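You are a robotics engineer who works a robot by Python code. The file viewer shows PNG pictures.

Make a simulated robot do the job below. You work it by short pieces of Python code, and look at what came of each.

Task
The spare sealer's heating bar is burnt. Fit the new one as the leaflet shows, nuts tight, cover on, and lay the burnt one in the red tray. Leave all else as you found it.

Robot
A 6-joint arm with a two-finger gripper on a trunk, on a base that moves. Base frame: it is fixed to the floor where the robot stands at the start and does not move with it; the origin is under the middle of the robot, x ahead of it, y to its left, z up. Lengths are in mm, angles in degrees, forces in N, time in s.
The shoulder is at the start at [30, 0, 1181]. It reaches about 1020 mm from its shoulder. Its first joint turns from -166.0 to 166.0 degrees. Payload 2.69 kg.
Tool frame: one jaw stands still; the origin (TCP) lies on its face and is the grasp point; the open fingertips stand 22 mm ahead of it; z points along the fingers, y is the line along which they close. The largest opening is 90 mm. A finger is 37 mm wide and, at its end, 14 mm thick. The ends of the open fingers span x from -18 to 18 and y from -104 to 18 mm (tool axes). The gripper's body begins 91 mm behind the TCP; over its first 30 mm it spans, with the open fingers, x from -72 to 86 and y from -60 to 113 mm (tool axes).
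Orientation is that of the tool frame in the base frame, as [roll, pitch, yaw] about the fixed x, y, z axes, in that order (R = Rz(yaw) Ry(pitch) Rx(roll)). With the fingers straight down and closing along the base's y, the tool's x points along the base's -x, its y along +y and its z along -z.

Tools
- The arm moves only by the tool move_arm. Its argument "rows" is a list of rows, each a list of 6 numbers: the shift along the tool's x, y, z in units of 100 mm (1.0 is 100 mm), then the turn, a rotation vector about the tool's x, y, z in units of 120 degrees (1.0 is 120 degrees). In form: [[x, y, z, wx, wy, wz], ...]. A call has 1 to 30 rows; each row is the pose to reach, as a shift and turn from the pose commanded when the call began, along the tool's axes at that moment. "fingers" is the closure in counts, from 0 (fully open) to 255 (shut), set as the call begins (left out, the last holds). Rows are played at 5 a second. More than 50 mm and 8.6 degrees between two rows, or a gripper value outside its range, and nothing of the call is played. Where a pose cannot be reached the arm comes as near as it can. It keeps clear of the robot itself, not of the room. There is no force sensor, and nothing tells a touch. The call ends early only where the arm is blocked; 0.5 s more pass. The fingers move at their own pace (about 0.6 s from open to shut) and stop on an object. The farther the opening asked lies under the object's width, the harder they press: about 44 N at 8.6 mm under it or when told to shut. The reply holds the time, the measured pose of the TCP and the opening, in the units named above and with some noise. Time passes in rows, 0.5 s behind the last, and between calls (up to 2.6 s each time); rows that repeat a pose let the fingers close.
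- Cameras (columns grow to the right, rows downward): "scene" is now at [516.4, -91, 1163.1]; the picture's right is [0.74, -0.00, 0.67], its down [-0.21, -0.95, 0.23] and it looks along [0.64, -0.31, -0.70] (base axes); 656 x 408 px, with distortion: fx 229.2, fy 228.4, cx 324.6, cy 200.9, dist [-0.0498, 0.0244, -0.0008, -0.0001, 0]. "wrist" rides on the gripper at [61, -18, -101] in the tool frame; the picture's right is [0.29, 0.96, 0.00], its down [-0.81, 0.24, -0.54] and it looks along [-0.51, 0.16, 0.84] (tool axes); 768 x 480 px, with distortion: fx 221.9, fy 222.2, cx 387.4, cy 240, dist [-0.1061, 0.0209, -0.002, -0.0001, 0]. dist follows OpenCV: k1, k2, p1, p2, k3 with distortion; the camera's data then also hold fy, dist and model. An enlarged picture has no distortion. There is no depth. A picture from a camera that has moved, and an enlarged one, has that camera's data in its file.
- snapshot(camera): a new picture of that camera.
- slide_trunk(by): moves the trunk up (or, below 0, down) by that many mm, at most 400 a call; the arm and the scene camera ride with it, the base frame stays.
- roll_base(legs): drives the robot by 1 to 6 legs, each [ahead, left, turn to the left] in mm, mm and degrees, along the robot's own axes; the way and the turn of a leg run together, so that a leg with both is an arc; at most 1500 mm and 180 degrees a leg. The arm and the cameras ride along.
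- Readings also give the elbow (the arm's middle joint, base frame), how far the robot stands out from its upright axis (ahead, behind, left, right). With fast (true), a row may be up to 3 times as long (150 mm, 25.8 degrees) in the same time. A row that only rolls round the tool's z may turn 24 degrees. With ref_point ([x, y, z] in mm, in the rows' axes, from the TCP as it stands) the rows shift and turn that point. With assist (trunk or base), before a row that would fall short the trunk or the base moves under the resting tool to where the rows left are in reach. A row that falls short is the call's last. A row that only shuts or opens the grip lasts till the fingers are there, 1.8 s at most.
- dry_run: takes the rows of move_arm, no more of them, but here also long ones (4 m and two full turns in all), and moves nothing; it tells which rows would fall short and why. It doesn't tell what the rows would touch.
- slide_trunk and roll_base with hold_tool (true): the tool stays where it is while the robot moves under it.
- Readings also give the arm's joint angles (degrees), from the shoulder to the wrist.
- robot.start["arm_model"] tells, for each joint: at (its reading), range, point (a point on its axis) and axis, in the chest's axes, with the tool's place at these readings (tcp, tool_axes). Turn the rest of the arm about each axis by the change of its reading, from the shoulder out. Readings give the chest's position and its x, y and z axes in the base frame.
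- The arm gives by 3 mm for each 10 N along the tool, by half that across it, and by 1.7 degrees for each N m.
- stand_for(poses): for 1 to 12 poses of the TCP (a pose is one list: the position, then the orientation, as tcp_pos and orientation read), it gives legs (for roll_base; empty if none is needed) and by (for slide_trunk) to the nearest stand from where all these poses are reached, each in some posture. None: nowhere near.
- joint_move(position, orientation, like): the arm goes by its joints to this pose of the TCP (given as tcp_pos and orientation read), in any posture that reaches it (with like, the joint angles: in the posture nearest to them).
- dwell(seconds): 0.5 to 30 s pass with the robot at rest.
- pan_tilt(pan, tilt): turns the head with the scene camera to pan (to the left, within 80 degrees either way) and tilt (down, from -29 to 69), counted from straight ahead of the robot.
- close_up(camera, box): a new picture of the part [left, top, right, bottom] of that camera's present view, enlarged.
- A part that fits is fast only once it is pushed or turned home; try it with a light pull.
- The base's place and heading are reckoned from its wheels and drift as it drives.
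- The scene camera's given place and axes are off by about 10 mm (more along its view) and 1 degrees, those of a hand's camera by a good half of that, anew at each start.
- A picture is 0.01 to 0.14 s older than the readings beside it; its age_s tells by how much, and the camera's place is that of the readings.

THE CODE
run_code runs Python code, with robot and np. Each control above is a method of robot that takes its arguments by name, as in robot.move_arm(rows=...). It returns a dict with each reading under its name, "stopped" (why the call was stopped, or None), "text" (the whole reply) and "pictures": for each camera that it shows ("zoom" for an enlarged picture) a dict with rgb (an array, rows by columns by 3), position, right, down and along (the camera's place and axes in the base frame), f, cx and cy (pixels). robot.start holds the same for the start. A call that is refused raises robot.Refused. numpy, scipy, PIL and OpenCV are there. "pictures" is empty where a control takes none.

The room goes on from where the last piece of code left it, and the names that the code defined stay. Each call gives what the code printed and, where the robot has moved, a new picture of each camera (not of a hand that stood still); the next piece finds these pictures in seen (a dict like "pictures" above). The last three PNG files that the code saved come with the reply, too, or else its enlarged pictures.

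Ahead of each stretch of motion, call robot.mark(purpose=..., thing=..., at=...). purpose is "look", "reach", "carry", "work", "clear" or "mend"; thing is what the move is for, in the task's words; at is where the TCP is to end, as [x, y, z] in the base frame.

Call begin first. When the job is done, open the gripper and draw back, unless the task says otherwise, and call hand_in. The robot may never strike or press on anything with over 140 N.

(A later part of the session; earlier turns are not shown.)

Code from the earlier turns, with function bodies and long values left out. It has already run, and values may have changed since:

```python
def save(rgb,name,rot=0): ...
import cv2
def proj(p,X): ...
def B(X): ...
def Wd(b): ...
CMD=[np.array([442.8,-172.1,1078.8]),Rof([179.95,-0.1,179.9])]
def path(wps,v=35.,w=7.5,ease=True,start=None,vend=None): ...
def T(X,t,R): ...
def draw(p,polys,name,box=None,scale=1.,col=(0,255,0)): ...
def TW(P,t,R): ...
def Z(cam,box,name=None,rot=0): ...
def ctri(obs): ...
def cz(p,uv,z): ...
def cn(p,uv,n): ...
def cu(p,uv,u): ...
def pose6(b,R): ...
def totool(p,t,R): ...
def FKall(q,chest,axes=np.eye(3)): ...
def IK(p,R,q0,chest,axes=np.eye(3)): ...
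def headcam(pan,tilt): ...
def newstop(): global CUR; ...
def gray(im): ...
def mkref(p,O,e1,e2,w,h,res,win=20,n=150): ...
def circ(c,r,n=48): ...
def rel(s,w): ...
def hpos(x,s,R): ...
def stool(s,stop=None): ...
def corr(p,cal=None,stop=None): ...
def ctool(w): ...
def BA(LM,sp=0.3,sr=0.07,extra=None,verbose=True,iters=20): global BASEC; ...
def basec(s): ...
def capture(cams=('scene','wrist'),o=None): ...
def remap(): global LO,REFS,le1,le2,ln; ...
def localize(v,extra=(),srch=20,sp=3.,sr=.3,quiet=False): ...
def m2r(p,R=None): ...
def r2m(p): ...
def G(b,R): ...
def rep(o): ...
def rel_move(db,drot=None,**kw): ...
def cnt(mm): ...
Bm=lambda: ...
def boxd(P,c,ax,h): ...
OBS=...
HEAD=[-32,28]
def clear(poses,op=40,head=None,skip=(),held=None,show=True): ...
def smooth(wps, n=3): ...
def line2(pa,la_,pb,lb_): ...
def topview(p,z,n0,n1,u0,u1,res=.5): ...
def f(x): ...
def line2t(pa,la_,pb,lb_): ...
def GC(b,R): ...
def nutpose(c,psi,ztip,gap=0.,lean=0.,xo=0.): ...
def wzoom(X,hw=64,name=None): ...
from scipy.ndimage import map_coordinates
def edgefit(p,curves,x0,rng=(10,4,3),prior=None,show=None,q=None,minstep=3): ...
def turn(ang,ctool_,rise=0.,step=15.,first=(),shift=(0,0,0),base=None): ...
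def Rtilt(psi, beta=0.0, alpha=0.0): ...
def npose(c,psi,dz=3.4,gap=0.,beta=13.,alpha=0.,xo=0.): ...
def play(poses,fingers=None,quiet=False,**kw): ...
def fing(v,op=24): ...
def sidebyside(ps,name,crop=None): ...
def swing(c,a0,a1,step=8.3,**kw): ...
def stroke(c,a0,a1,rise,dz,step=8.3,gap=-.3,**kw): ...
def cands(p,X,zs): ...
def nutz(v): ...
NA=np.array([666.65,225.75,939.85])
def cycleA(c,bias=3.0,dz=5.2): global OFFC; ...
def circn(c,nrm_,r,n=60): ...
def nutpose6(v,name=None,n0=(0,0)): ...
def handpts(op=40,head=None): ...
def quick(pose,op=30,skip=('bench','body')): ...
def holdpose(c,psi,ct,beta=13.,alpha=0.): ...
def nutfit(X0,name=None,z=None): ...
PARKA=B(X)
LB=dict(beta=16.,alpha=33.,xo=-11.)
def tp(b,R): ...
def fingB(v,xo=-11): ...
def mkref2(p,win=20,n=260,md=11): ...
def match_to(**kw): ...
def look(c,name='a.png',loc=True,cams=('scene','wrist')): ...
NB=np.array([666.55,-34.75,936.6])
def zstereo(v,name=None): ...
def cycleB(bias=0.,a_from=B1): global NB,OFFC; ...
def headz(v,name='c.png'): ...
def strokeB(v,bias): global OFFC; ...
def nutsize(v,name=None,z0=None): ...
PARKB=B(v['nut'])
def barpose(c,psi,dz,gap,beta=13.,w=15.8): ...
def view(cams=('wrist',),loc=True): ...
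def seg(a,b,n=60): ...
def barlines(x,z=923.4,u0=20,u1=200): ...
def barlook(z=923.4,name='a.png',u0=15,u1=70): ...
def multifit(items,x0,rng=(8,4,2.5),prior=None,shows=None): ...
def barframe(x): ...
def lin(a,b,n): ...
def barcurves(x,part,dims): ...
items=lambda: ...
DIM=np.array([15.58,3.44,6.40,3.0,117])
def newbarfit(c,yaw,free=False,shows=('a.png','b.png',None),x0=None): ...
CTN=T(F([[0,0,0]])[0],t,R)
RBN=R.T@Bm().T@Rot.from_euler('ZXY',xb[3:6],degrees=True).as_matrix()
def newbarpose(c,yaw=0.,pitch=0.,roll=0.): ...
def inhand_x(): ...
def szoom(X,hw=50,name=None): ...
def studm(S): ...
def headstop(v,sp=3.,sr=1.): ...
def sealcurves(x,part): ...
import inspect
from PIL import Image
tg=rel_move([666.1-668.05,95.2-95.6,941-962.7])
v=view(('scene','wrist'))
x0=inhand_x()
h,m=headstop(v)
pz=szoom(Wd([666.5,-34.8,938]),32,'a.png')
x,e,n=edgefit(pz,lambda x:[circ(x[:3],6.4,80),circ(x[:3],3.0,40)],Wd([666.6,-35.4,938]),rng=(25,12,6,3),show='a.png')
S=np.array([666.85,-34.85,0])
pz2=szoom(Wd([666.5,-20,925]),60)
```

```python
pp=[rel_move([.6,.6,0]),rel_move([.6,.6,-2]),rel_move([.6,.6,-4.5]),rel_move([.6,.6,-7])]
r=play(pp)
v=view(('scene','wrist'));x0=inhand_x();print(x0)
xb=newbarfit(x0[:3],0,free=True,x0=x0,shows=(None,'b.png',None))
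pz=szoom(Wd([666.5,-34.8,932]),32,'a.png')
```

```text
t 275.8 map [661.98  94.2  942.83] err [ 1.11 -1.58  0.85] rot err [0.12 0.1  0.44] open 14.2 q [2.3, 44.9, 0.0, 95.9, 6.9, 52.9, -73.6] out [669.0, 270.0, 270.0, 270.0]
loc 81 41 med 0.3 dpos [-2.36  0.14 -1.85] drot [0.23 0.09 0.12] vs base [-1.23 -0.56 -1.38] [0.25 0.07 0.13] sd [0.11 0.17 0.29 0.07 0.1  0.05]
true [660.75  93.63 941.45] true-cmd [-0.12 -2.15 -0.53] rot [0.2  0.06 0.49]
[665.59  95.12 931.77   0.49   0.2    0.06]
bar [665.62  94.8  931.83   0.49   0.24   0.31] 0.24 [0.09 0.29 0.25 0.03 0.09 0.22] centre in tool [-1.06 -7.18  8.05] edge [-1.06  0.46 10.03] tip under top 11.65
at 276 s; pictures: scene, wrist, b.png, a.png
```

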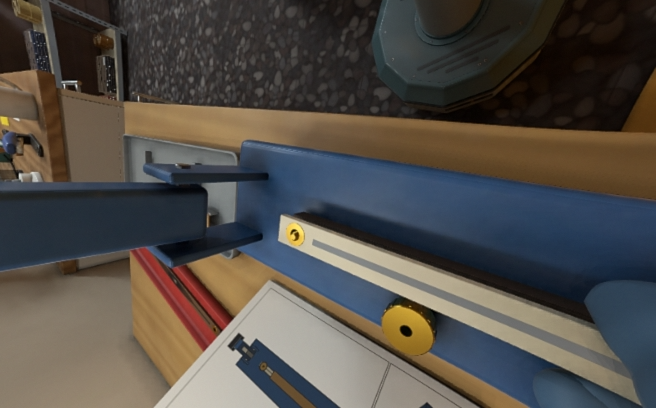

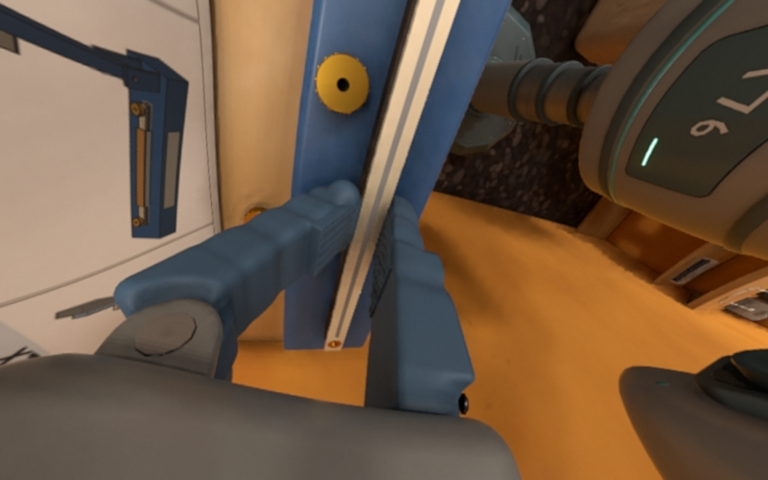

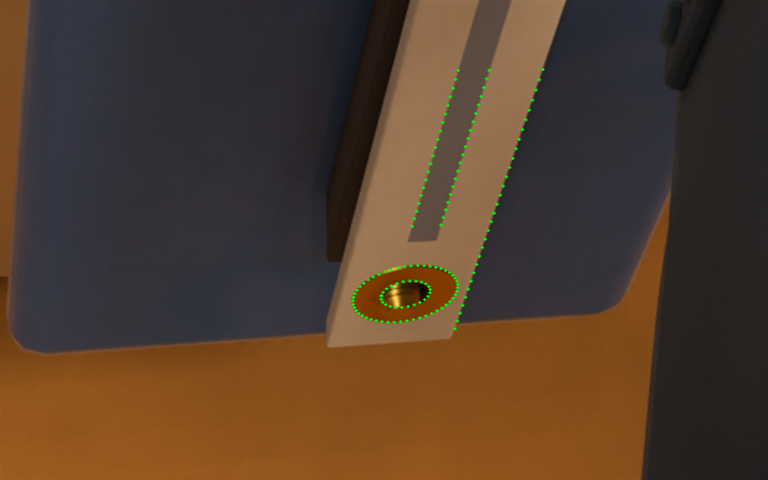

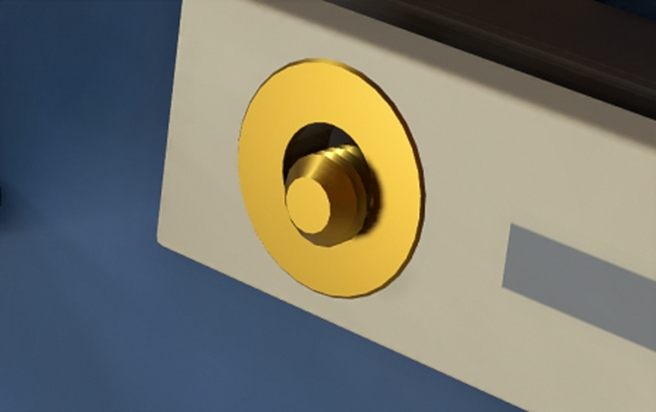

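```python
pp=[rel_move([.4,0,-2]),rel_move([.5,0,-4.5]),rel_move([.5,0,-7]),rel_move([.5,0,-8.6])]
r=play(pp)
v=view(('scene','wrist'));x0=inhand_x();print(x0)
xb=newbarfit(x0[:3],0,free=True,x0=x0,shows=(None,'b.png',None))
pz=szoom(Wd([666.5,-34.8,926]),40,'a.png')
```

```text
t 277.1 map [661.98  93.21 933.13] err [ 0.61 -2.57 -0.25] rot err [0.02 0.1  0.44] open 14.2 q [2.4, 45.9, 0.0, 95.6, 6.9, 52.2, -73.7] out [671.0, 270.0, 270.0, 270.0]
loc 82 41 med 0.32 dpos [-1.28  1.37 -1.48] drot [ 0.22 -0.2   0.1 ] vs base [-0.15  0.67 -1.01] [ 0.24 -0.23  0.11] sd [0.14 0.16 0.44 0.09 0.16 0.05]
true [661.83  93.89 932.12] true-cmd [ 0.46 -1.89 -1.26] rot [ 0.11 -0.28  0.38]
[666.74  95.35 922.47   0.38   0.11  -0.28]
bar [666.84  94.97 922.78   0.4    0.01  -0.27] 0.25 [0.09 0.31 0.27 0.04 0.1  0.24] centre in tool [-1.01 -7.2   7.78] edge [-1.01  0.43  9.8 ] tip under top 11.96
at 277 s; pictures: scene, wrist, b.png, a.png
```

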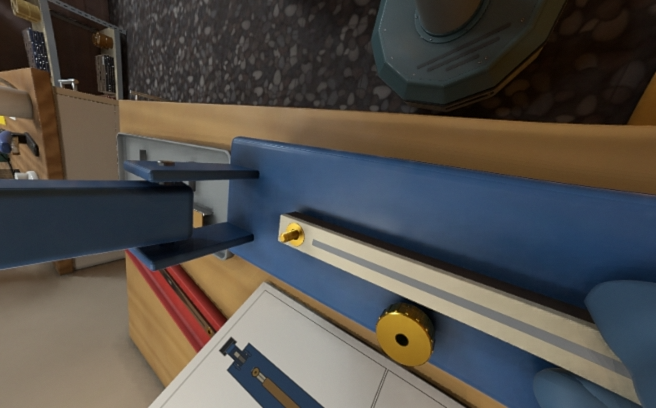

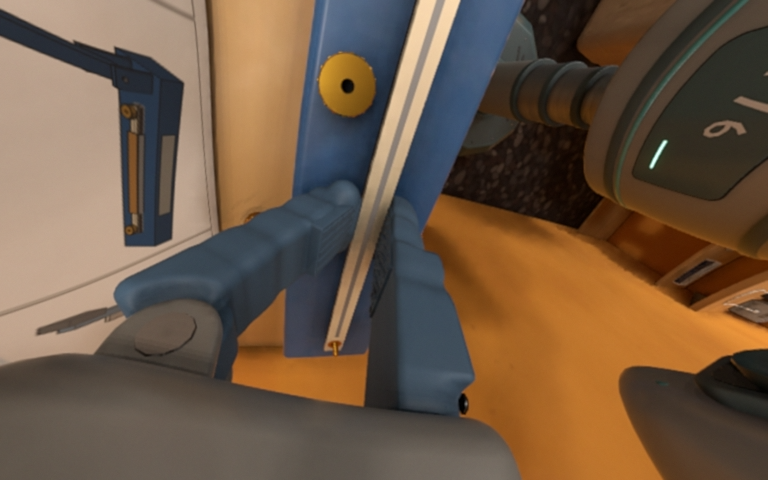

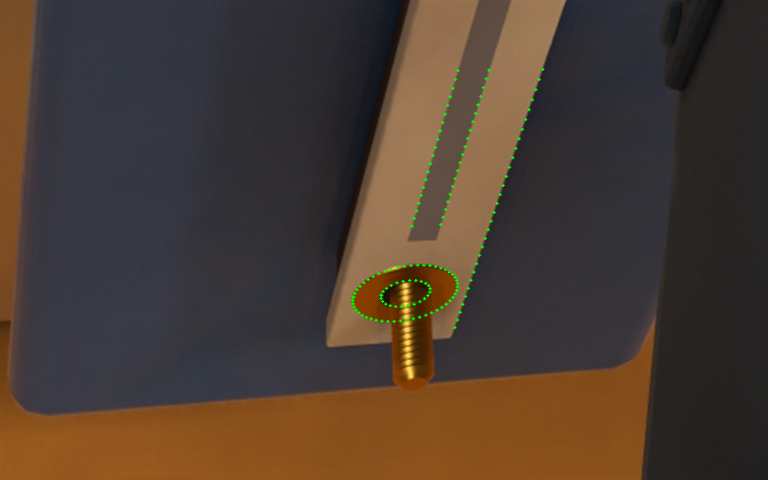

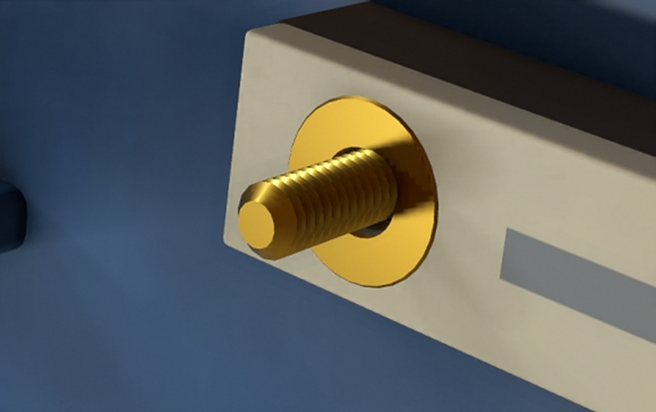

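```python
h,m=headstop(v);pz['stop']=h
xe,e,n=edgefit(pz,lambda x:[circ(x[:3],6.4,80)],Wd([667.3,-35.,923.4]),rng=(25,12,6,3));print('eyelet B',B(xe),e,n)
print('tip B',cz(pz,(256.5,224.5),934.),cz(pz,(256.5,224.5),935.))
q=corr(pz);print('head at',B(q['position']))
pa=wzoom(Wd([666,225.,928]),26,'b.png')
xa,e,n=edgefit(pa,lambda x:[circ([x[0],x[1],923.4],6.4,80)],Wd([666,225.,0])[:2],rng=(25,12,6,3),show='a.png');print('eyelet A',B([*xa,923.4]),e,n)
print('wrist at',B(corr(pa)['position']))
```

```text
head 19 0.11 [ 2.   -0.59 -0.83] [-0.17  0.25 -0.15]
eyelet B [666.82 -34.6  924.32] 0.15436481600811347 81
tip B [666.67 -34.72 934.  ] [666.11 -33.86 935.  ]
head at [ 620.56   36.03 1015.79]
eyelet A [666.17 223.91 923.4 ] 0.278035623393291 81
wrist at [ 703.36   29.88 1032.08]
at 277 s; pictures: b.png, a.png
```

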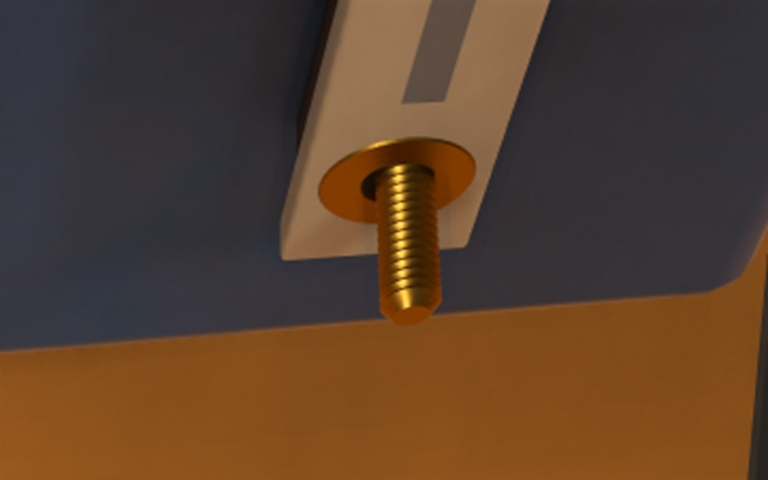

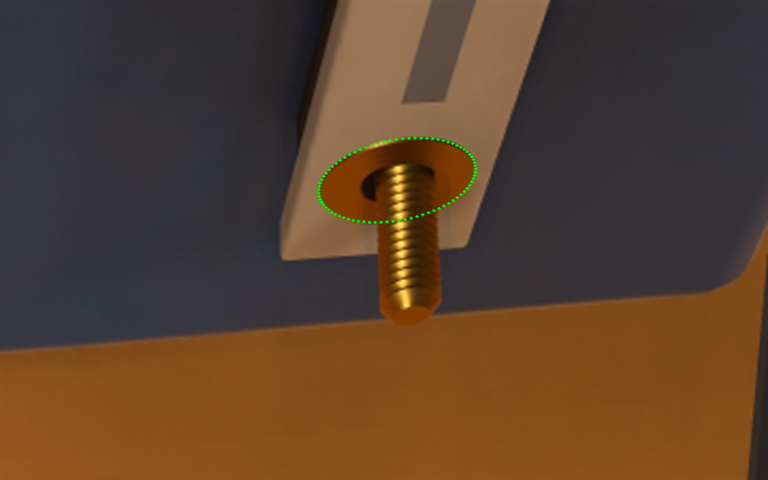

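```python
SB=np.array([666.7,-34.8]);SA=np.array([665.5,225.2])
print(LB)
OFFC=np.array([0.,-1.5,-.6])
LP=dict(beta=16,alpha=33,xo=-8.5)
pre=npose(PARKB+[0,0,14],270,3.3,3.5,**LP);fin=npose(PARKB,270,3.3,1.,**LP)
for p in (pre,fin):
    t=r2m(p[0])+Wd(OFFC);print(B(t),B(t+p[1]@[-18.5,0,22]),B(t+p[1]@[-8.5,-33,7.5]))
w1=rel_move([-2,0,10]);w2=rel_move([-2,-2,32])
mid=npose(PARKB+[-12,25,38],235,3.3,3.5,beta=15,alpha=20,xo=-8.5)
pp=path(smooth([w1,w2,mid,npose(PARKB+[0,0,26],268,3.3,3.5,**LP),pre],2),v=22,w=8)
print(len(pp));_=clear(pp,36,head=(-20,56))
for p in pp:
    t=r2m(p[0]);print(B(t).round(0),B(t+p[1]@[-18.5,0,22]).round(0),B(t+p[1]@[18.5,0,22]).round(0),B(t+p[1]@[-12,-45,10]).round(0))
```

```text
{'beta': 16.0, 'alpha': 33.0, 'xo': -8.5}
[692.95  16.79 950.6 ] [688.97  10.74 922.79] [694.71  46.45 932.31]
[692.95  19.39 936.6 ] [688.97  13.34 908.79] [694.71  49.06 918.31]
15
{'body': (17, 'jaw', 0)} q [ -5.  36.   0.  96. -95.  29. -86.   0.] [  2.  45.   0. 123.   7.  55. -58.   0.]
[660.  96. 945.] [654. 114. 924.] [654.  77. 924.] [701. 108. 924.]
[660.  91. 961.] [654. 109. 940.] [656.  72. 940.] [701. 105. 940.]
[663.  84. 966.] [655. 100. 943.] [661.  64. 946.] [702. 102. 945.]
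[665.  78. 968.] [656.  92. 945.] [667.  56. 949.] [702. 100. 947.]
[668.  71. 970.] [657.  83. 945.] [672.  49. 951.] [702.  96. 949.]
[670.  64. 971.] [659.  73. 946.] [678.  43. 954.] [702.  93. 949.]
[673.  58. 972.] [661.  64. 946.] [684.  37. 955.] [701.  89. 950.]
[675.  51. 972.] [664.  55. 946.] [689.  31. 957.] [700.  85. 950.]
[678.  45. 972.] [667.  47. 946.] [695.  26. 958.] [699.  81. 949.]
[681.  39. 971.] [671.  38. 944.] [701.  22. 959.] [698.  76. 948.]
[684.  33. 970.] [675.  30. 943.] [706.  18. 959.] [697.  72. 946.]
[687.  27. 967.] [680.  23. 940.] [712.  15. 957.] [697.  67. 943.]
[691.  22. 963.] [685.  17. 936.] [717.  13. 955.] [696.  62. 939.]
[693.  18. 958.] [689.  12. 930.] [720.  12. 950.] [695.  59. 933.]
[693.  18. 951.] [689.  12. 923.] [720.  12. 944.] [695.  59. 926.]
at 277 s; pictures: none, as the robot has not moved
```

```python
robot.mark(purpose='clear',thing='new heating bar',at=list(w2[0]))
r=robot.pan_tilt(pan=-20,tilt=56);HEAD[:]=r['head pan, tilt'];LAST=r;print(HEAD)
p0=rel_move([0,0,0]);p1=rel_move([-1.2,0,0.3])
r=play([p0,p0,p1,rel_move([-2,0,2])],fingers=cnt(19))
robot.mark(purpose='reach',thing='nut for the hinge end',at=list(fin[0]))
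pre=npose(PARKB+[0,0,11],270,3.3,3.,**LP)
pp=path(smooth([w1,w2,mid,npose(PARKB+[0,0,26],268,3.3,3.5,**LP),pre],2),v=22,w=8)
r=play(pp,fingers=cnt(35))
v=look(PARKB,'a.png');fingB(v)
```

```text
[-19.9, 56.0]
t 280.3 map [659.26  94.4  934.63] err [-0.11 -1.38 -0.75] rot err [ 0.02  0.   -0.16] open 19.1 q [2.3, 45.6, 0.0, 95.9, 7.1, 52.2, -73.3] out [669.0, 270.0, 270.0, 270.0]
t 283.7 map [693.13  17.97 947.25] err [ 0.18 -0.85 -0.96] rot err [ 0.31 -0.08 -0.04] open 35.1 q [-3.8, 36.8, 0.0, 123.7, -96.2, 29.1, -56.2] out [604.0, 270.0, 270.0, 270.0]
true [691.93  17.46 947.73] true-cmd [-1.02 -1.36 -0.48] rot [ 0.27 -0.04 -0.08] nut [694.73  28.79 921.6 ] in tool [-11.93 -17.25  19.47] rh 2.83 0.08
low tip [687.94  11.53 919.88] bulb [689.48  47.21 926.8 ] xo -13.57 gap 5.53
at 284 s; pictures: scene, wrist, a.png
```

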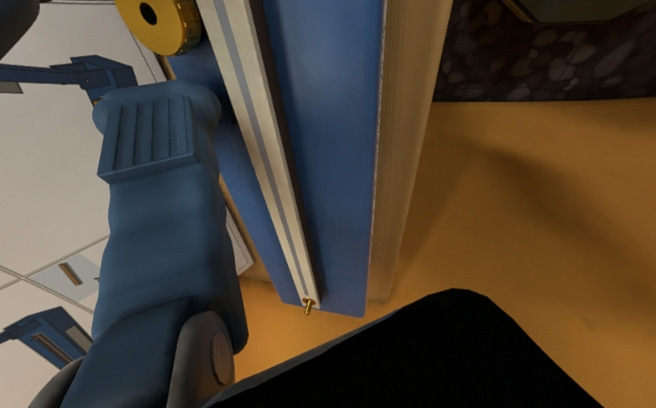

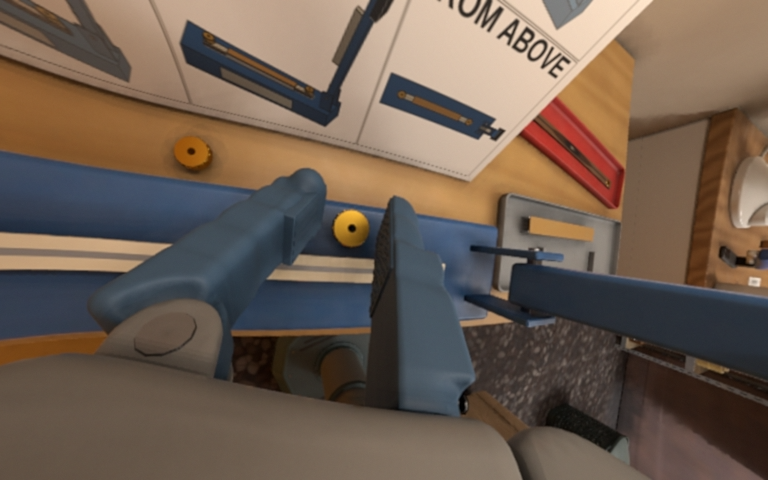

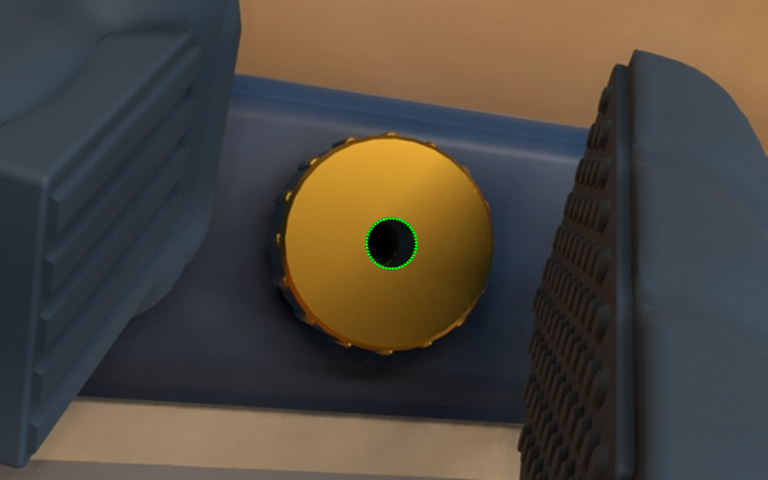

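```python
PARKB=B(v['nut']);OFFC=np.array([-.8,-1.4,-.5])
pp=[npose(PARKB+[0,0,6],270,3.1,2.,**LP),npose(PARKB+[0,0,2],270,3.1,1.,**LP),npose(PARKB,270,3.1,.4,**LP)]
r=play(pp,fingers=cnt(32))
v=look(PARKB,'a.png');fingB(v)
```

```text
t 284.6 map [693.15  20.83 940.04] err [-0.63 -0.7   2.74] rot err [ 0.48 -0.28 -0.03] open 31.5 q [-4.0, 38.3, 0.0, 122.9, -97.5, 29.3, -54.6] out [605.0, 270.0, 270.0, 270.0]
true [694.07  20.7  939.58] true-cmd [ 0.29 -0.83  2.28] rot [ 0.4  -0.16 -0.08] nut [694.72  28.69 921.6 ] in tool [ -9.33 -11.83  12.68] rh 2.85 0.17
low tip [690.14  14.83 911.72] bulb [693.85  50.49 920.14] xo -10.97 gap 0.1
at 285 s; pictures: scene, wrist, a.png
```

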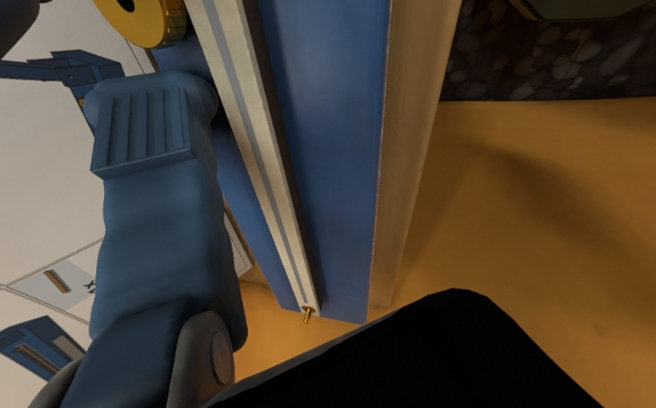

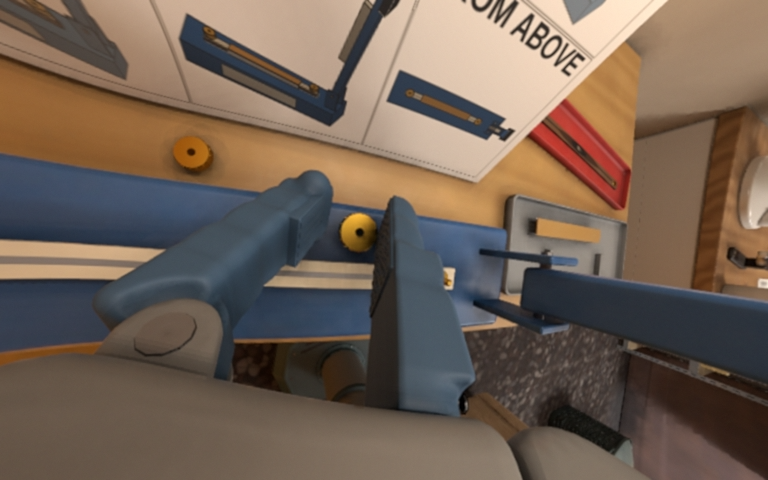

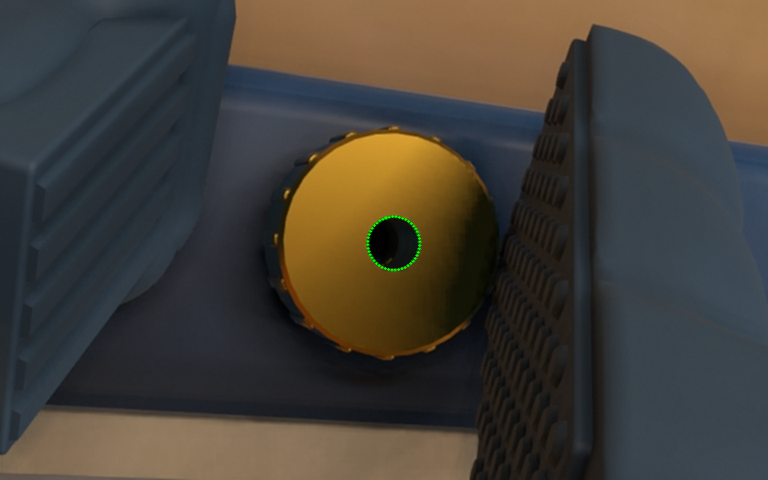

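```python
v=look(PARKB,'a.png');fingB(v)
t,R=ctool(v['w'])
P,r_,nm=handpts(31.5);X=(P@R.T+t)@Bm().T;j=np.argsort(X[:,2]-r_)[:6]
for k in j: print(nm[k],P[k],X[k],r_[k])
_=Z('scene',[60,0,300,150],'b.png')
```

```text
true [694.07  20.69 939.59] true-cmd [ 0.29 -0.83  2.28] rot [ 0.4  -0.16 -0.08] nut [694.72  28.69 921.6 ] in tool [ -9.33 -11.82  12.69] rh 2.85 0.2
low tip [690.14  14.83 911.72] bulb [693.85  50.48 920.14] xo -10.97 gap 0.09
jaw [-11.   -45.82  -6.93] [688.19  66.73 928.9 ] 12.0
jaw [  0.   -45.82  -6.93] [697.4   66.68 934.91] 12.0
finger [-13.  10.  -1.] [681.14  11.4  935.52] 11.0
jaw [ 11.   -45.82  -6.93] [706.61  66.62 940.93] 12.0
jaw [-11.   -48.6  -24.72] [679.27  74.22 942.62] 12.0
finger [ 0. 10. -1.] [692.02  11.34 942.63] 11.0
at 285 s; pictures: a.png, b.png
```

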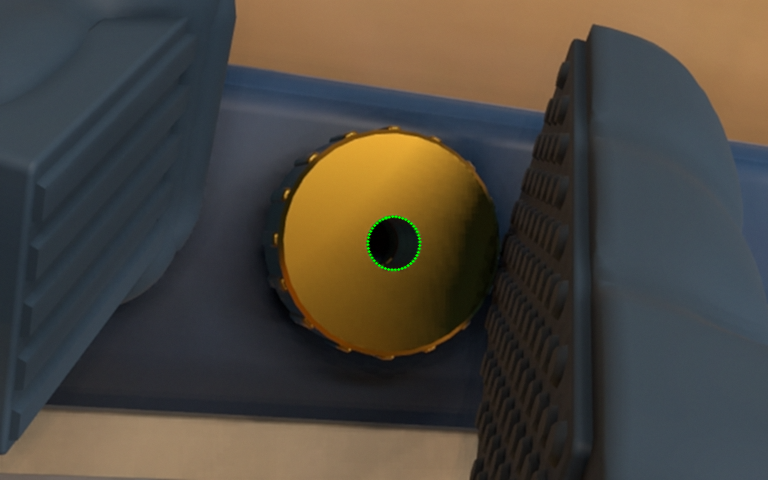

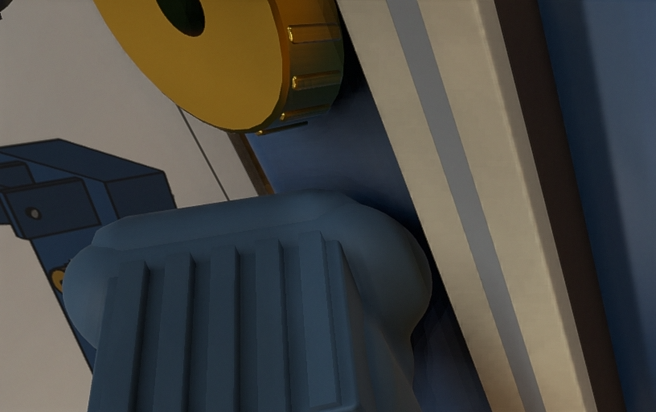

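```python
r=play([rel_move([0,-.3,1.6]),rel_move([0,-.3,1.6])],fingers=cnt(27))
r=play([rel_move([0,0,-1.3])]*3,fingers=cnt(13))
v=look(PARKB,'a.png');fingB(v)
```

```text
t 285.0 map [695.34  20.83 938.84] err [ 1.56 -0.4  -0.06] rot err [ 0.06 -0.08 -0.11] open 27.3 q [-4.0, 38.4, 0.0, 122.9, -97.3, 29.5, -54.9] out [603.0, 270.0, 270.0, 270.0]
t 286.1 map [694.45  20.86 938.14] err [ 0.67 -0.37  0.54] rot err [0.15 0.02 0.05] open 20.7 q [-4.0, 38.3, 0.0, 123.0, -97.4, 29.4, -54.8] out [598.0, 270.0, 270.0, 270.0]
true [693.52  19.53 938.06] true-cmd [-0.26 -1.7   0.46] rot [ 0.1  -0.02 -0.06] nut [693.41  26.49 921.6 ] in tool [ -9.08 -10.45  11.3 ] rh 2.86 0.13
low tip [689.53  13.52 910.24] bulb [693.45  49.22 918.6 ] xo -10.71 gap -1.26
at 286 s; pictures: scene, wrist, a.png
```

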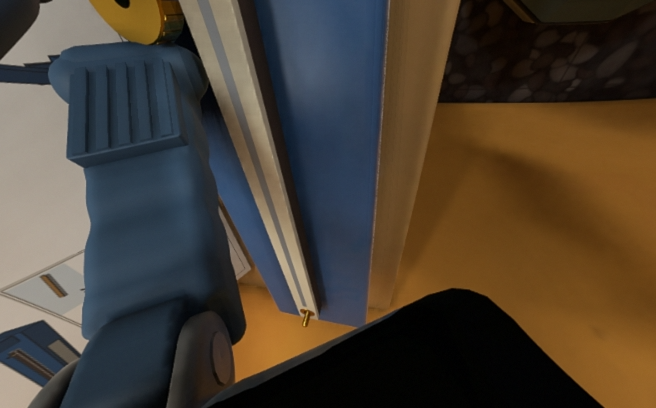

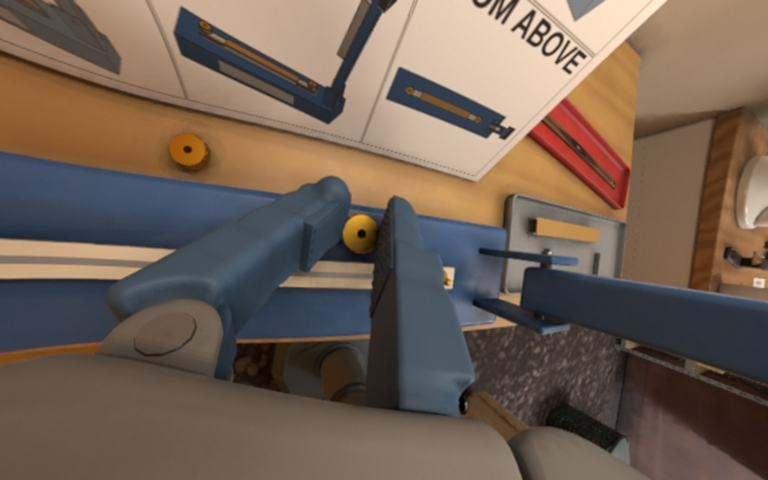

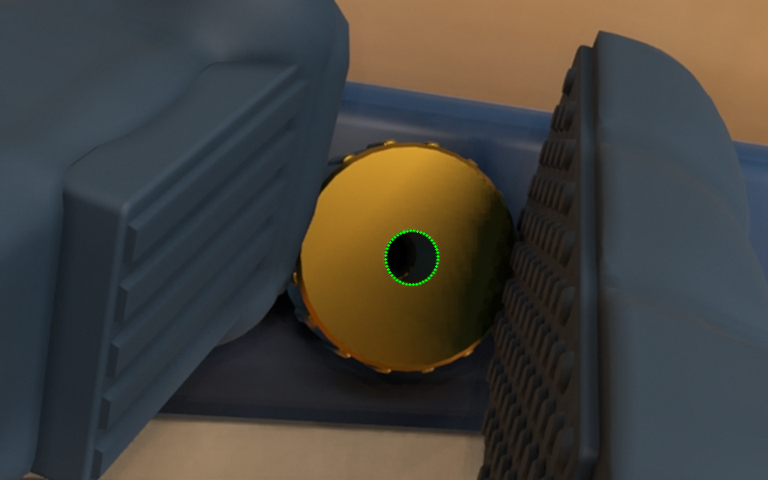

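```python
t,R=ctool(v['w']);CTB=T(v['nut'],t,R);print(CTB,zstereo(v,'b.png'))
OFFC=np.array([-.3,-1.5,-.4])
hp=lambda c,psi:holdpose(c,psi,CTB,16,33)
wps=[hp([693.4,26.5,934],270),hp([692,22,957],271),hp([668,-32,958],276),hp([*SB,950.5],276)]
pp=path(smooth(wps,2),v=16,w=6)
_=clear(pp,22,head=HEAD);print(len(pp))
robot.mark(purpose='carry',thing='nut for the hinge end',at=list(hp([*SB,940],276)[0]))
r=play(pp)
v=look([*SB,950.5],'a.png');fingB(v);print(zstereo(v,'b.png'))
```

```text
[ -9.08 -10.45  11.3 ] (np.float64(920.53), 0.42, 5)
{'arm': (21, 'head', 7), 'pad': (14, 'head', 7), 'cheeks': (20, 'finger', 7), 'body': (17, 'jaw', 0)} q [  -4.   30.    0.  123. -117.   26.  -61.    0.] [  4.  38.   0. 133. -93.  29. -47.   0.]
8
t 288.0 map [668.12 -41.44 966.68] err [ 0.27 -1.26 -0.7 ] rot err [ 0.16 -0.06 -0.35] open 20.7 q [3.8, 30.7, 0.0, 133.6, -117.9, 26.5, -46.1] out [548.0, 270.0, 270.0, 270.0]
true [668.11 -42.81 966.28] true-cmd [ 0.26 -2.63 -1.09] rot [ 0.26 -0.02 -0.36] nut [667.33 -35.66 950.5 ] in tool [ -8.69 -10.49  10.74] rh 2.87 0.16
low tip [664.74 -49.11 938.44] bulb [665.43 -13.19 947.11] xo -10.32 gap -1.23
(np.float64(950.52), 1.25, 21)
at 288 s; pictures: scene, wrist, a.png, b.png
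```

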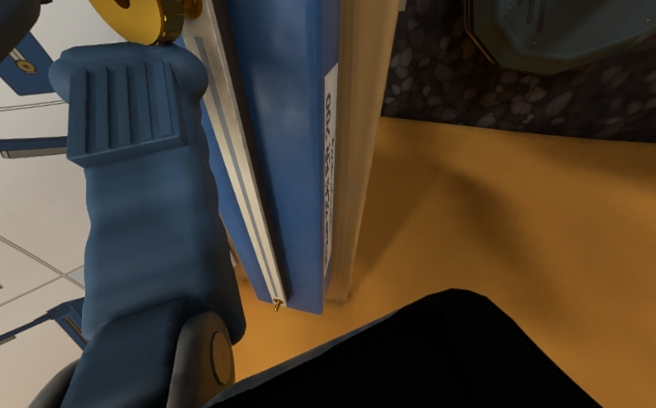

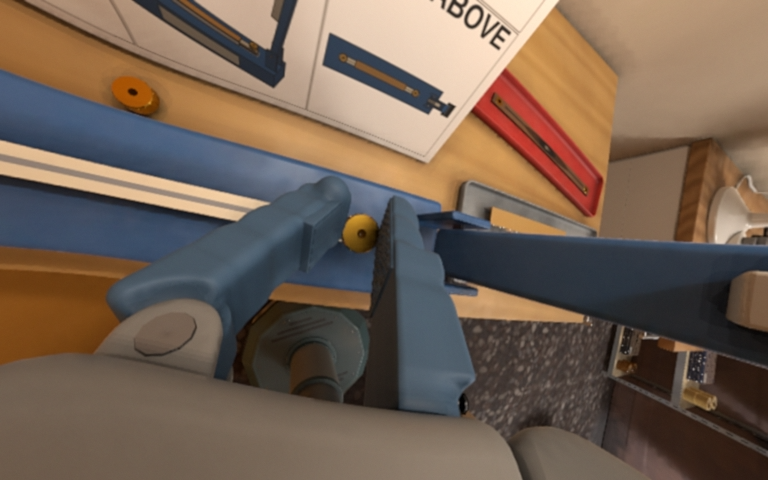

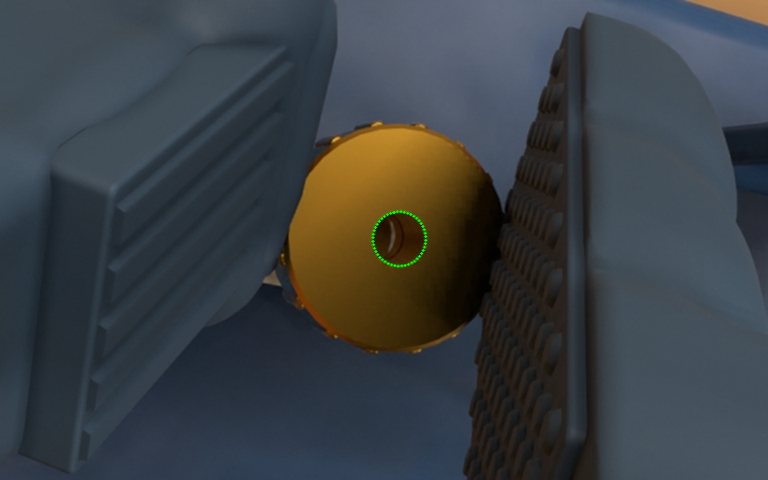

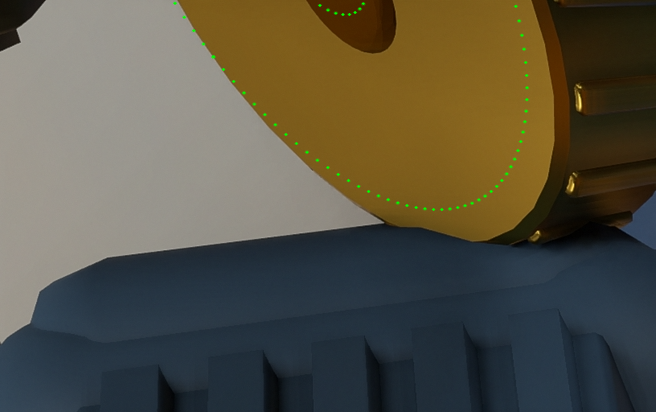

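```python
def hole(v,c,S,name='a.png',hw=22,gam=.55,axis=(0,0,1)):
    p=wzoom(Wd(c),hw);im=(np.asarray(p['rgb']).astype(np.float32)/255)**gam*255;p2=dict(p);p2['rgb']=im
    X=Wd(c)
    draw(p2,[circ(X,2.8),(circ(X-[0,0,13],2.8),(0,255,255)),(circ(Wd([*S,934]),1.5),(255,0,0)),(circ(X,11.5),(0,255,0)),(circ(X-[0,0,12.5],12),(0,255,255))],name)
    return p,im
t,R=ctool(v['w']);c=B(t+R@CTB);print(c,B(corr(v['z'])['position']))
p,im=hole(v,c,SB,'a.png',40);save(im.astype(np.uint8),'b.png')
p,im=hole(v,c,SB,'c.png',14)
```

```text
[667.31 -35.85 949.84] [ 663.27    0.05 1084.4 ]
at 288 s; pictures: a.png, b.png, c.png
```

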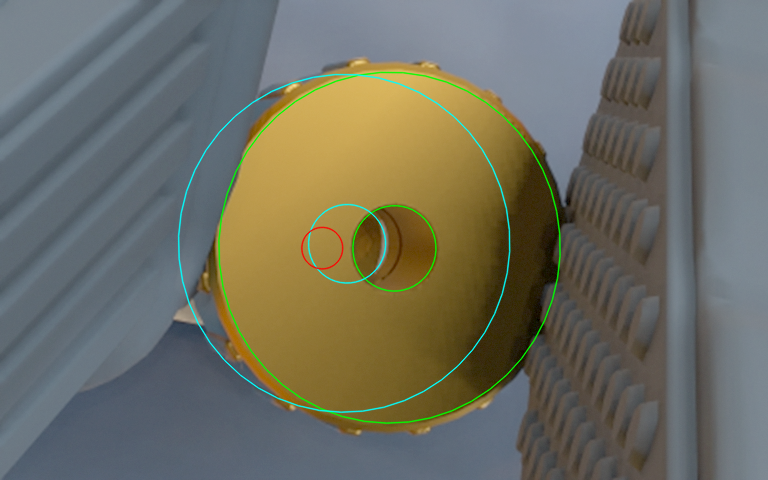

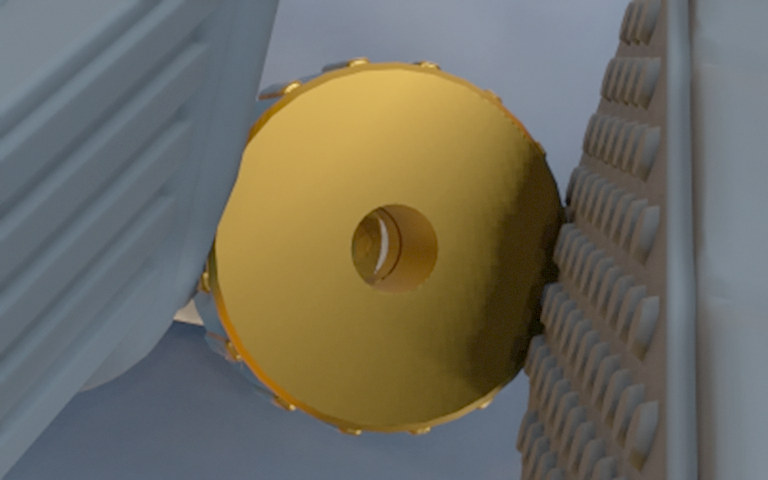

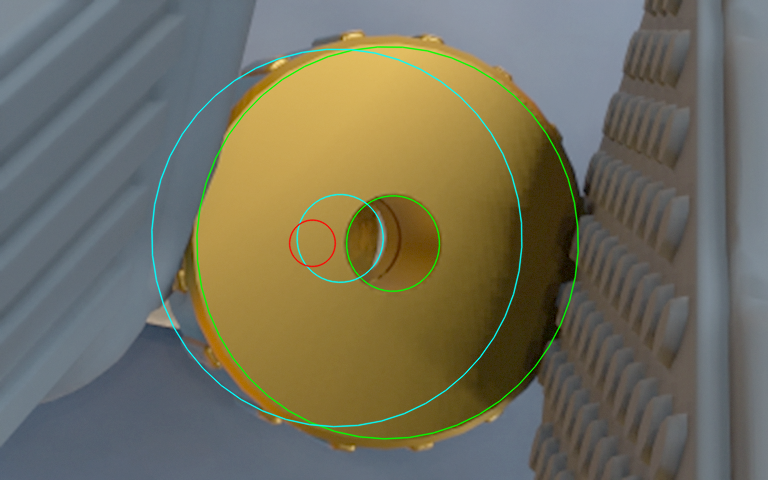

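```python
d=np.r_[SB-c[:2],0]
pp=[rel_move(d+[0,0,-1]),rel_move(d+[0,0,-2.5]),rel_move(d+[0,0,-4.5]),rel_move(d+[0,0,-6.5])]
r=play(pp)
def lookheld(CT,c0,name='a.png'):
    v=look(c0,name);t,R=ctool(v['w']);c=B(t+R@CT);print('held nut at',c);return v,c
v,c=lookheld(CTB,[*SB,943.4]);p,im=hole(v,c,SB,'b.png',22)
```

```text
t 289.1 map [667.34 -41.9  960.58] err [ 0.1  -2.77 -0.3 ] rot err [ 0.24 -0.05  0.1 ] open 20.7 q [3.7, 31.4, 0.0, 133.8, -119.9, 26.8, -44.3] out [547.0, 270.0, 270.0, 270.0]
true [667.26 -41.38 961.84] true-cmd [ 0.02 -2.25  0.97] rot [ 0.1   0.39 -0.06] nut [666.33 -34.99 943.4 ] in tool [-10.17 -10.4   13.04] rh 2.92 0.18
held nut at [666.3  -34.47 945.39]
at 289 s; pictures: scene, wrist, a.png, b.png
```

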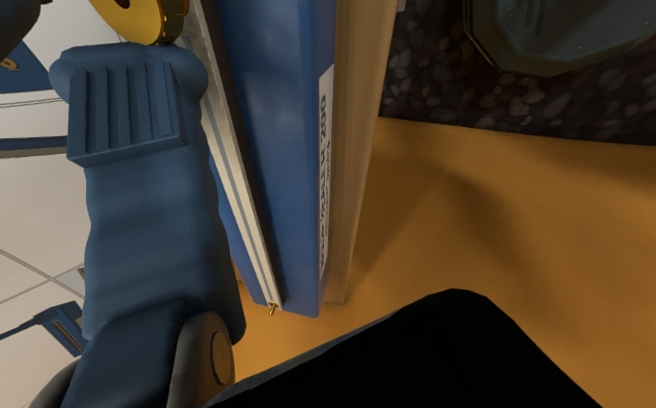

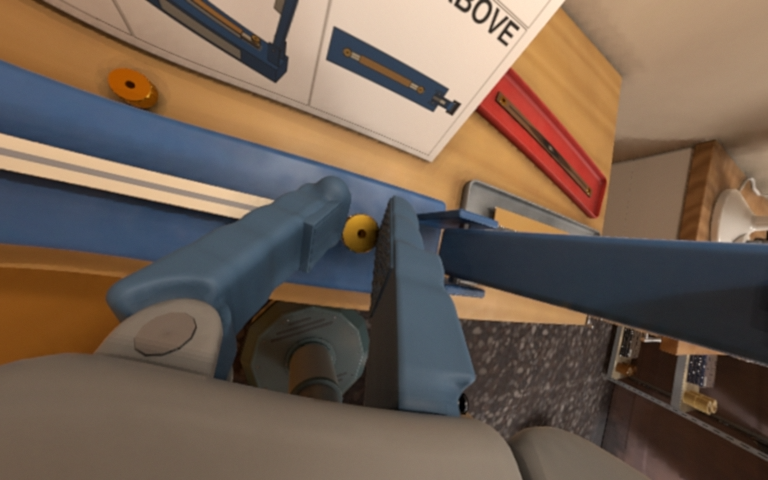

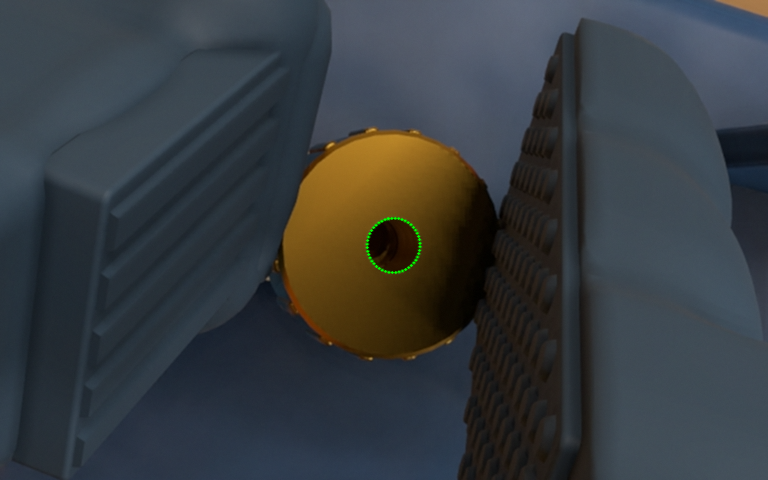

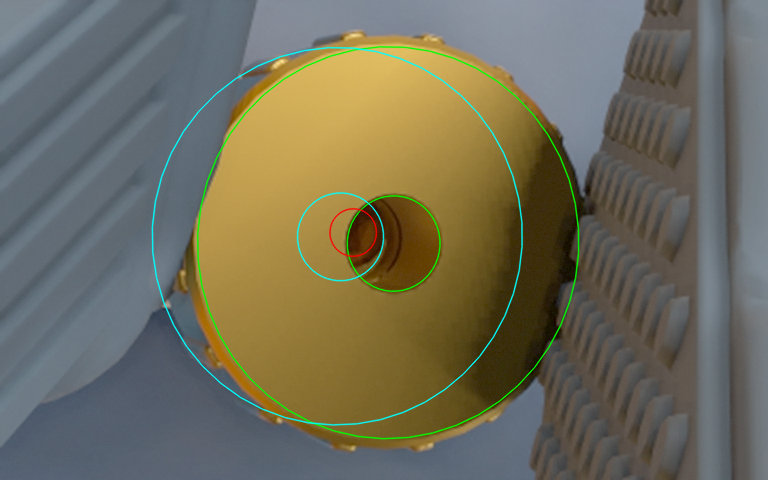

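```python
d=np.array([.3,-.3,0])
pp=[rel_move(d+[0,0,-1.8]),rel_move(d+[0,0,-3.8]),rel_move(d+[0,0,-5.4]),rel_move(d+[0,0,-5.6])]
r=play(pp)
v,c=lookheld(CTB,[*SB,939.8]);p,im=hole(v,c,SB,'b.png',22)
```

```text
t 290.1 map [667.23 -40.19 955.58] err [-0.31 -0.76  0.3 ] rot err [ 0.24 -0.05  0.1 ] open 20.7 q [3.8, 32.3, 0.0, 133.6, -121.1, 27.2, -43.1] out [547.0, 270.0, 270.0, 270.0]
true [667.57 -41.87 955.96] true-cmd [ 0.03 -2.43  0.68] rot [ 0.1   0.25 -0.04] nut [666.75 -34.85 939.8 ] in tool [ -8.83 -10.49  11.09] rh 2.86 0.21
held nut at [666.65 -34.96 939.5 ]
at 290 s; pictures: scene, wrist, a.png, b.png
```

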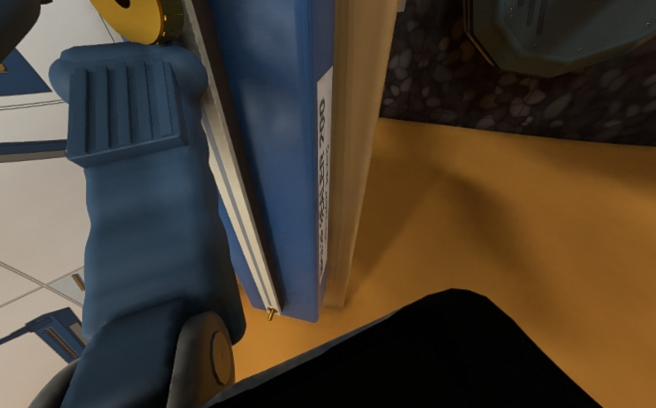

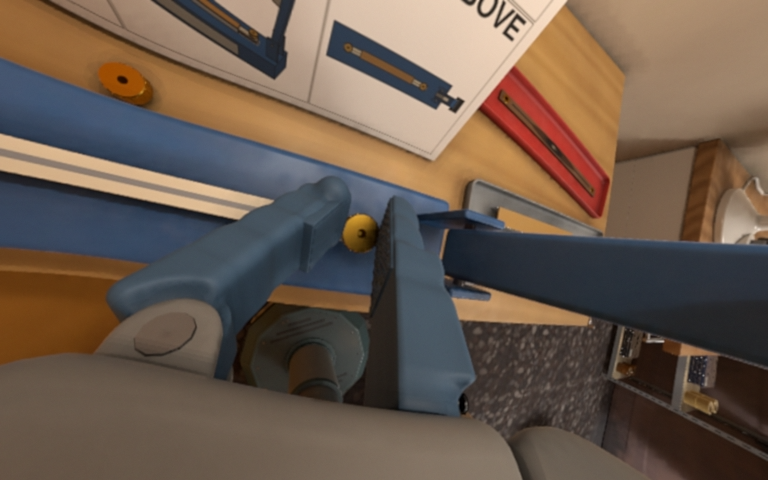

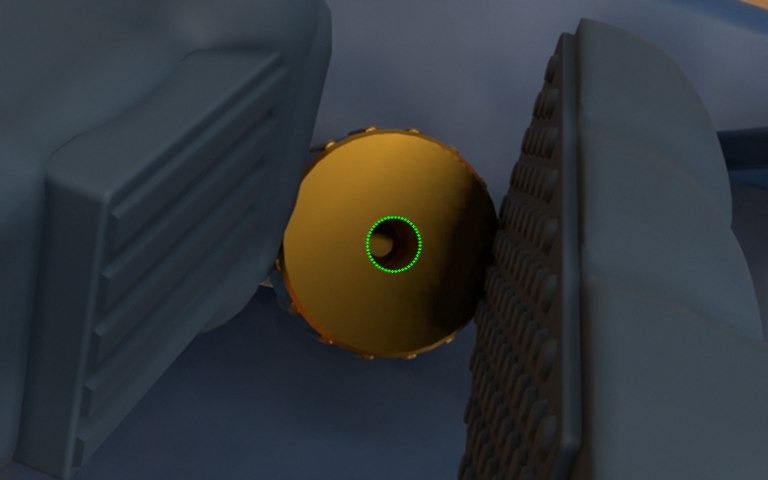

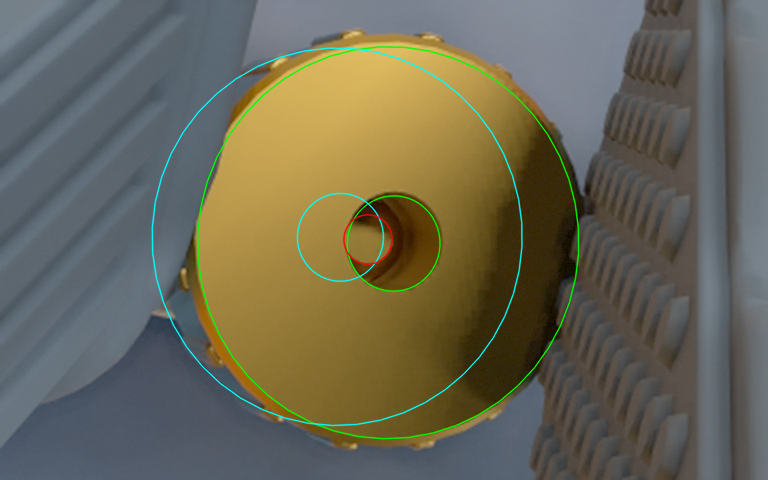

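```python
def knurl(v,c,name=None):
    """phase (deg, mod 22.5) of the nut's ribs, in the bench frame and against the hand"""
    p=wzoom(Wd(c),30);q=corr(p);g=np.asarray(p['rgb']).astype(np.float32);g=cv2.GaussianBlur(g[...,0]+g[...,1]-1.5*g[...,2],(0,0),1.2)
    a=np.radians(np.arange(0,360,.5));rows=[]
    for rr in np.arange(11.,13.6,.1):
        P=np.c_[c[0]+rr*np.cos(a),c[1]+rr*np.sin(a),np.full(len(a),c[2]-1.2)]@Bm();u=proj(q,P)
        rows.append(map_coordinates(g,[u[:,1],u[:,0]],order=1,mode='nearest'))
    rows=np.array(rows);from scipy.ndimage import gaussian_filter1d as gf
    hp_=gf(rows,2,axis=1,mode='wrap')-gf(rows,10,axis=1,mode='wrap');s=np.clip(hp_[10:17],-25,25).mean(0)
    fold=s.reshape(16,45).mean(0);fold=gf(fold,1.5,mode='wrap');j=fold.argmax();y0,y1,y2=fold[j-1],fold[j],fold[(j+1)%45]
    ph=(j+.5*(y0-y2)/(y0-2*y1+y2))*.5
    t,R=ctool(v['w']);up=R.T@[0,0,1.];Rb=Bm()@R;psi=np.degrees(np.arctan2(Rb[1,1],Rb[0,1]))
    if name: save(np.clip(cv2.resize(np.r_[rows,hp_*4+128],None,fx=1.5,fy=5),0,255).astype(np.uint8)[...,None].repeat(3,2),name)
    return round(ph,1),round((ph-psi)%22.5,1),round(float(fold.max()),1)
c=B(v['nut']);print(knurl(v,c,'c.png'))
t,R=ctool(v['w']);CTB=T(v['nut']-[0,0,.1],t,R)
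cB=np.array([666.7,-34.85,939.7]);TB=[0]
A=[272]+list(np.linspace(272,159,15)[1:])+[156];pp=[]
for a in A:
    s=(276-a)/120;OFFC=(1-s)*np.array([0,-2.2,-.4])+s*np.array([-.4,-1.5,-.4])
    pp.append(holdpose(cB-[0,0,1.0+.27*s],a,CTB,16,33))
print(np.round(B(pp[0][0]-CMD[0]),1));_=clear(pp,22,head=HEAD)
robot.mark(purpose='work',thing='nut at the hinge end',at=list(pp[-1][0]))
r=play(pp);TB[0]+=120
v,c=lookheld(CTB,cB-[0,0,.27]);fingB(v);print(knurl(v,B(v['nut'])));p,im=hole(v,B(v['nut']),SB,'b.png',22)
```

```text
(np.float64(0.4), np.float64(3.3), 13.1)
[-0.6 -0.3  0.1]
{'arm': (23, 'jaw', 15), 'pad': (18, 'head', 0), 'cheeks': (15, 'jaw', 15), 'body': (26, 'jaw', 6)} q [  -2.   33.    0.   87. -113.   28.  -60.    0.] [  7.  52.   0. 132. -13.  76. -38.   0.]
t 293.7 map [659.05 -31.05 955.98] err [-1.62 -0.53  0.87] rot err [ 0.51 -0.03  0.13] open 20.7 q [7.5, 50.8, 0.0, 88.1, -12.8, 75.3, -38.0] out [699.0, 270.0, 270.0, 270.0]
true [659.94 -32.36 954.73] true-cmd [-0.73 -1.85 -0.37] rot [ 0.55 -0.07  0.24] nut [666.49 -35.26 939.43] in tool [ -8.2  -10.48  10.42] rh 2.85 0.17
held nut at [666.4  -35.02 938.44]
low tip [656.04 -25.99 926.98] bulb [686.84 -44.73 935.63] xo -9.81 gap -1.21
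(np.float64(16.0), np.float64(3.5), 12.5)
at 294 s; pictures: scene, wrist, c.png, a.png, b.png
```

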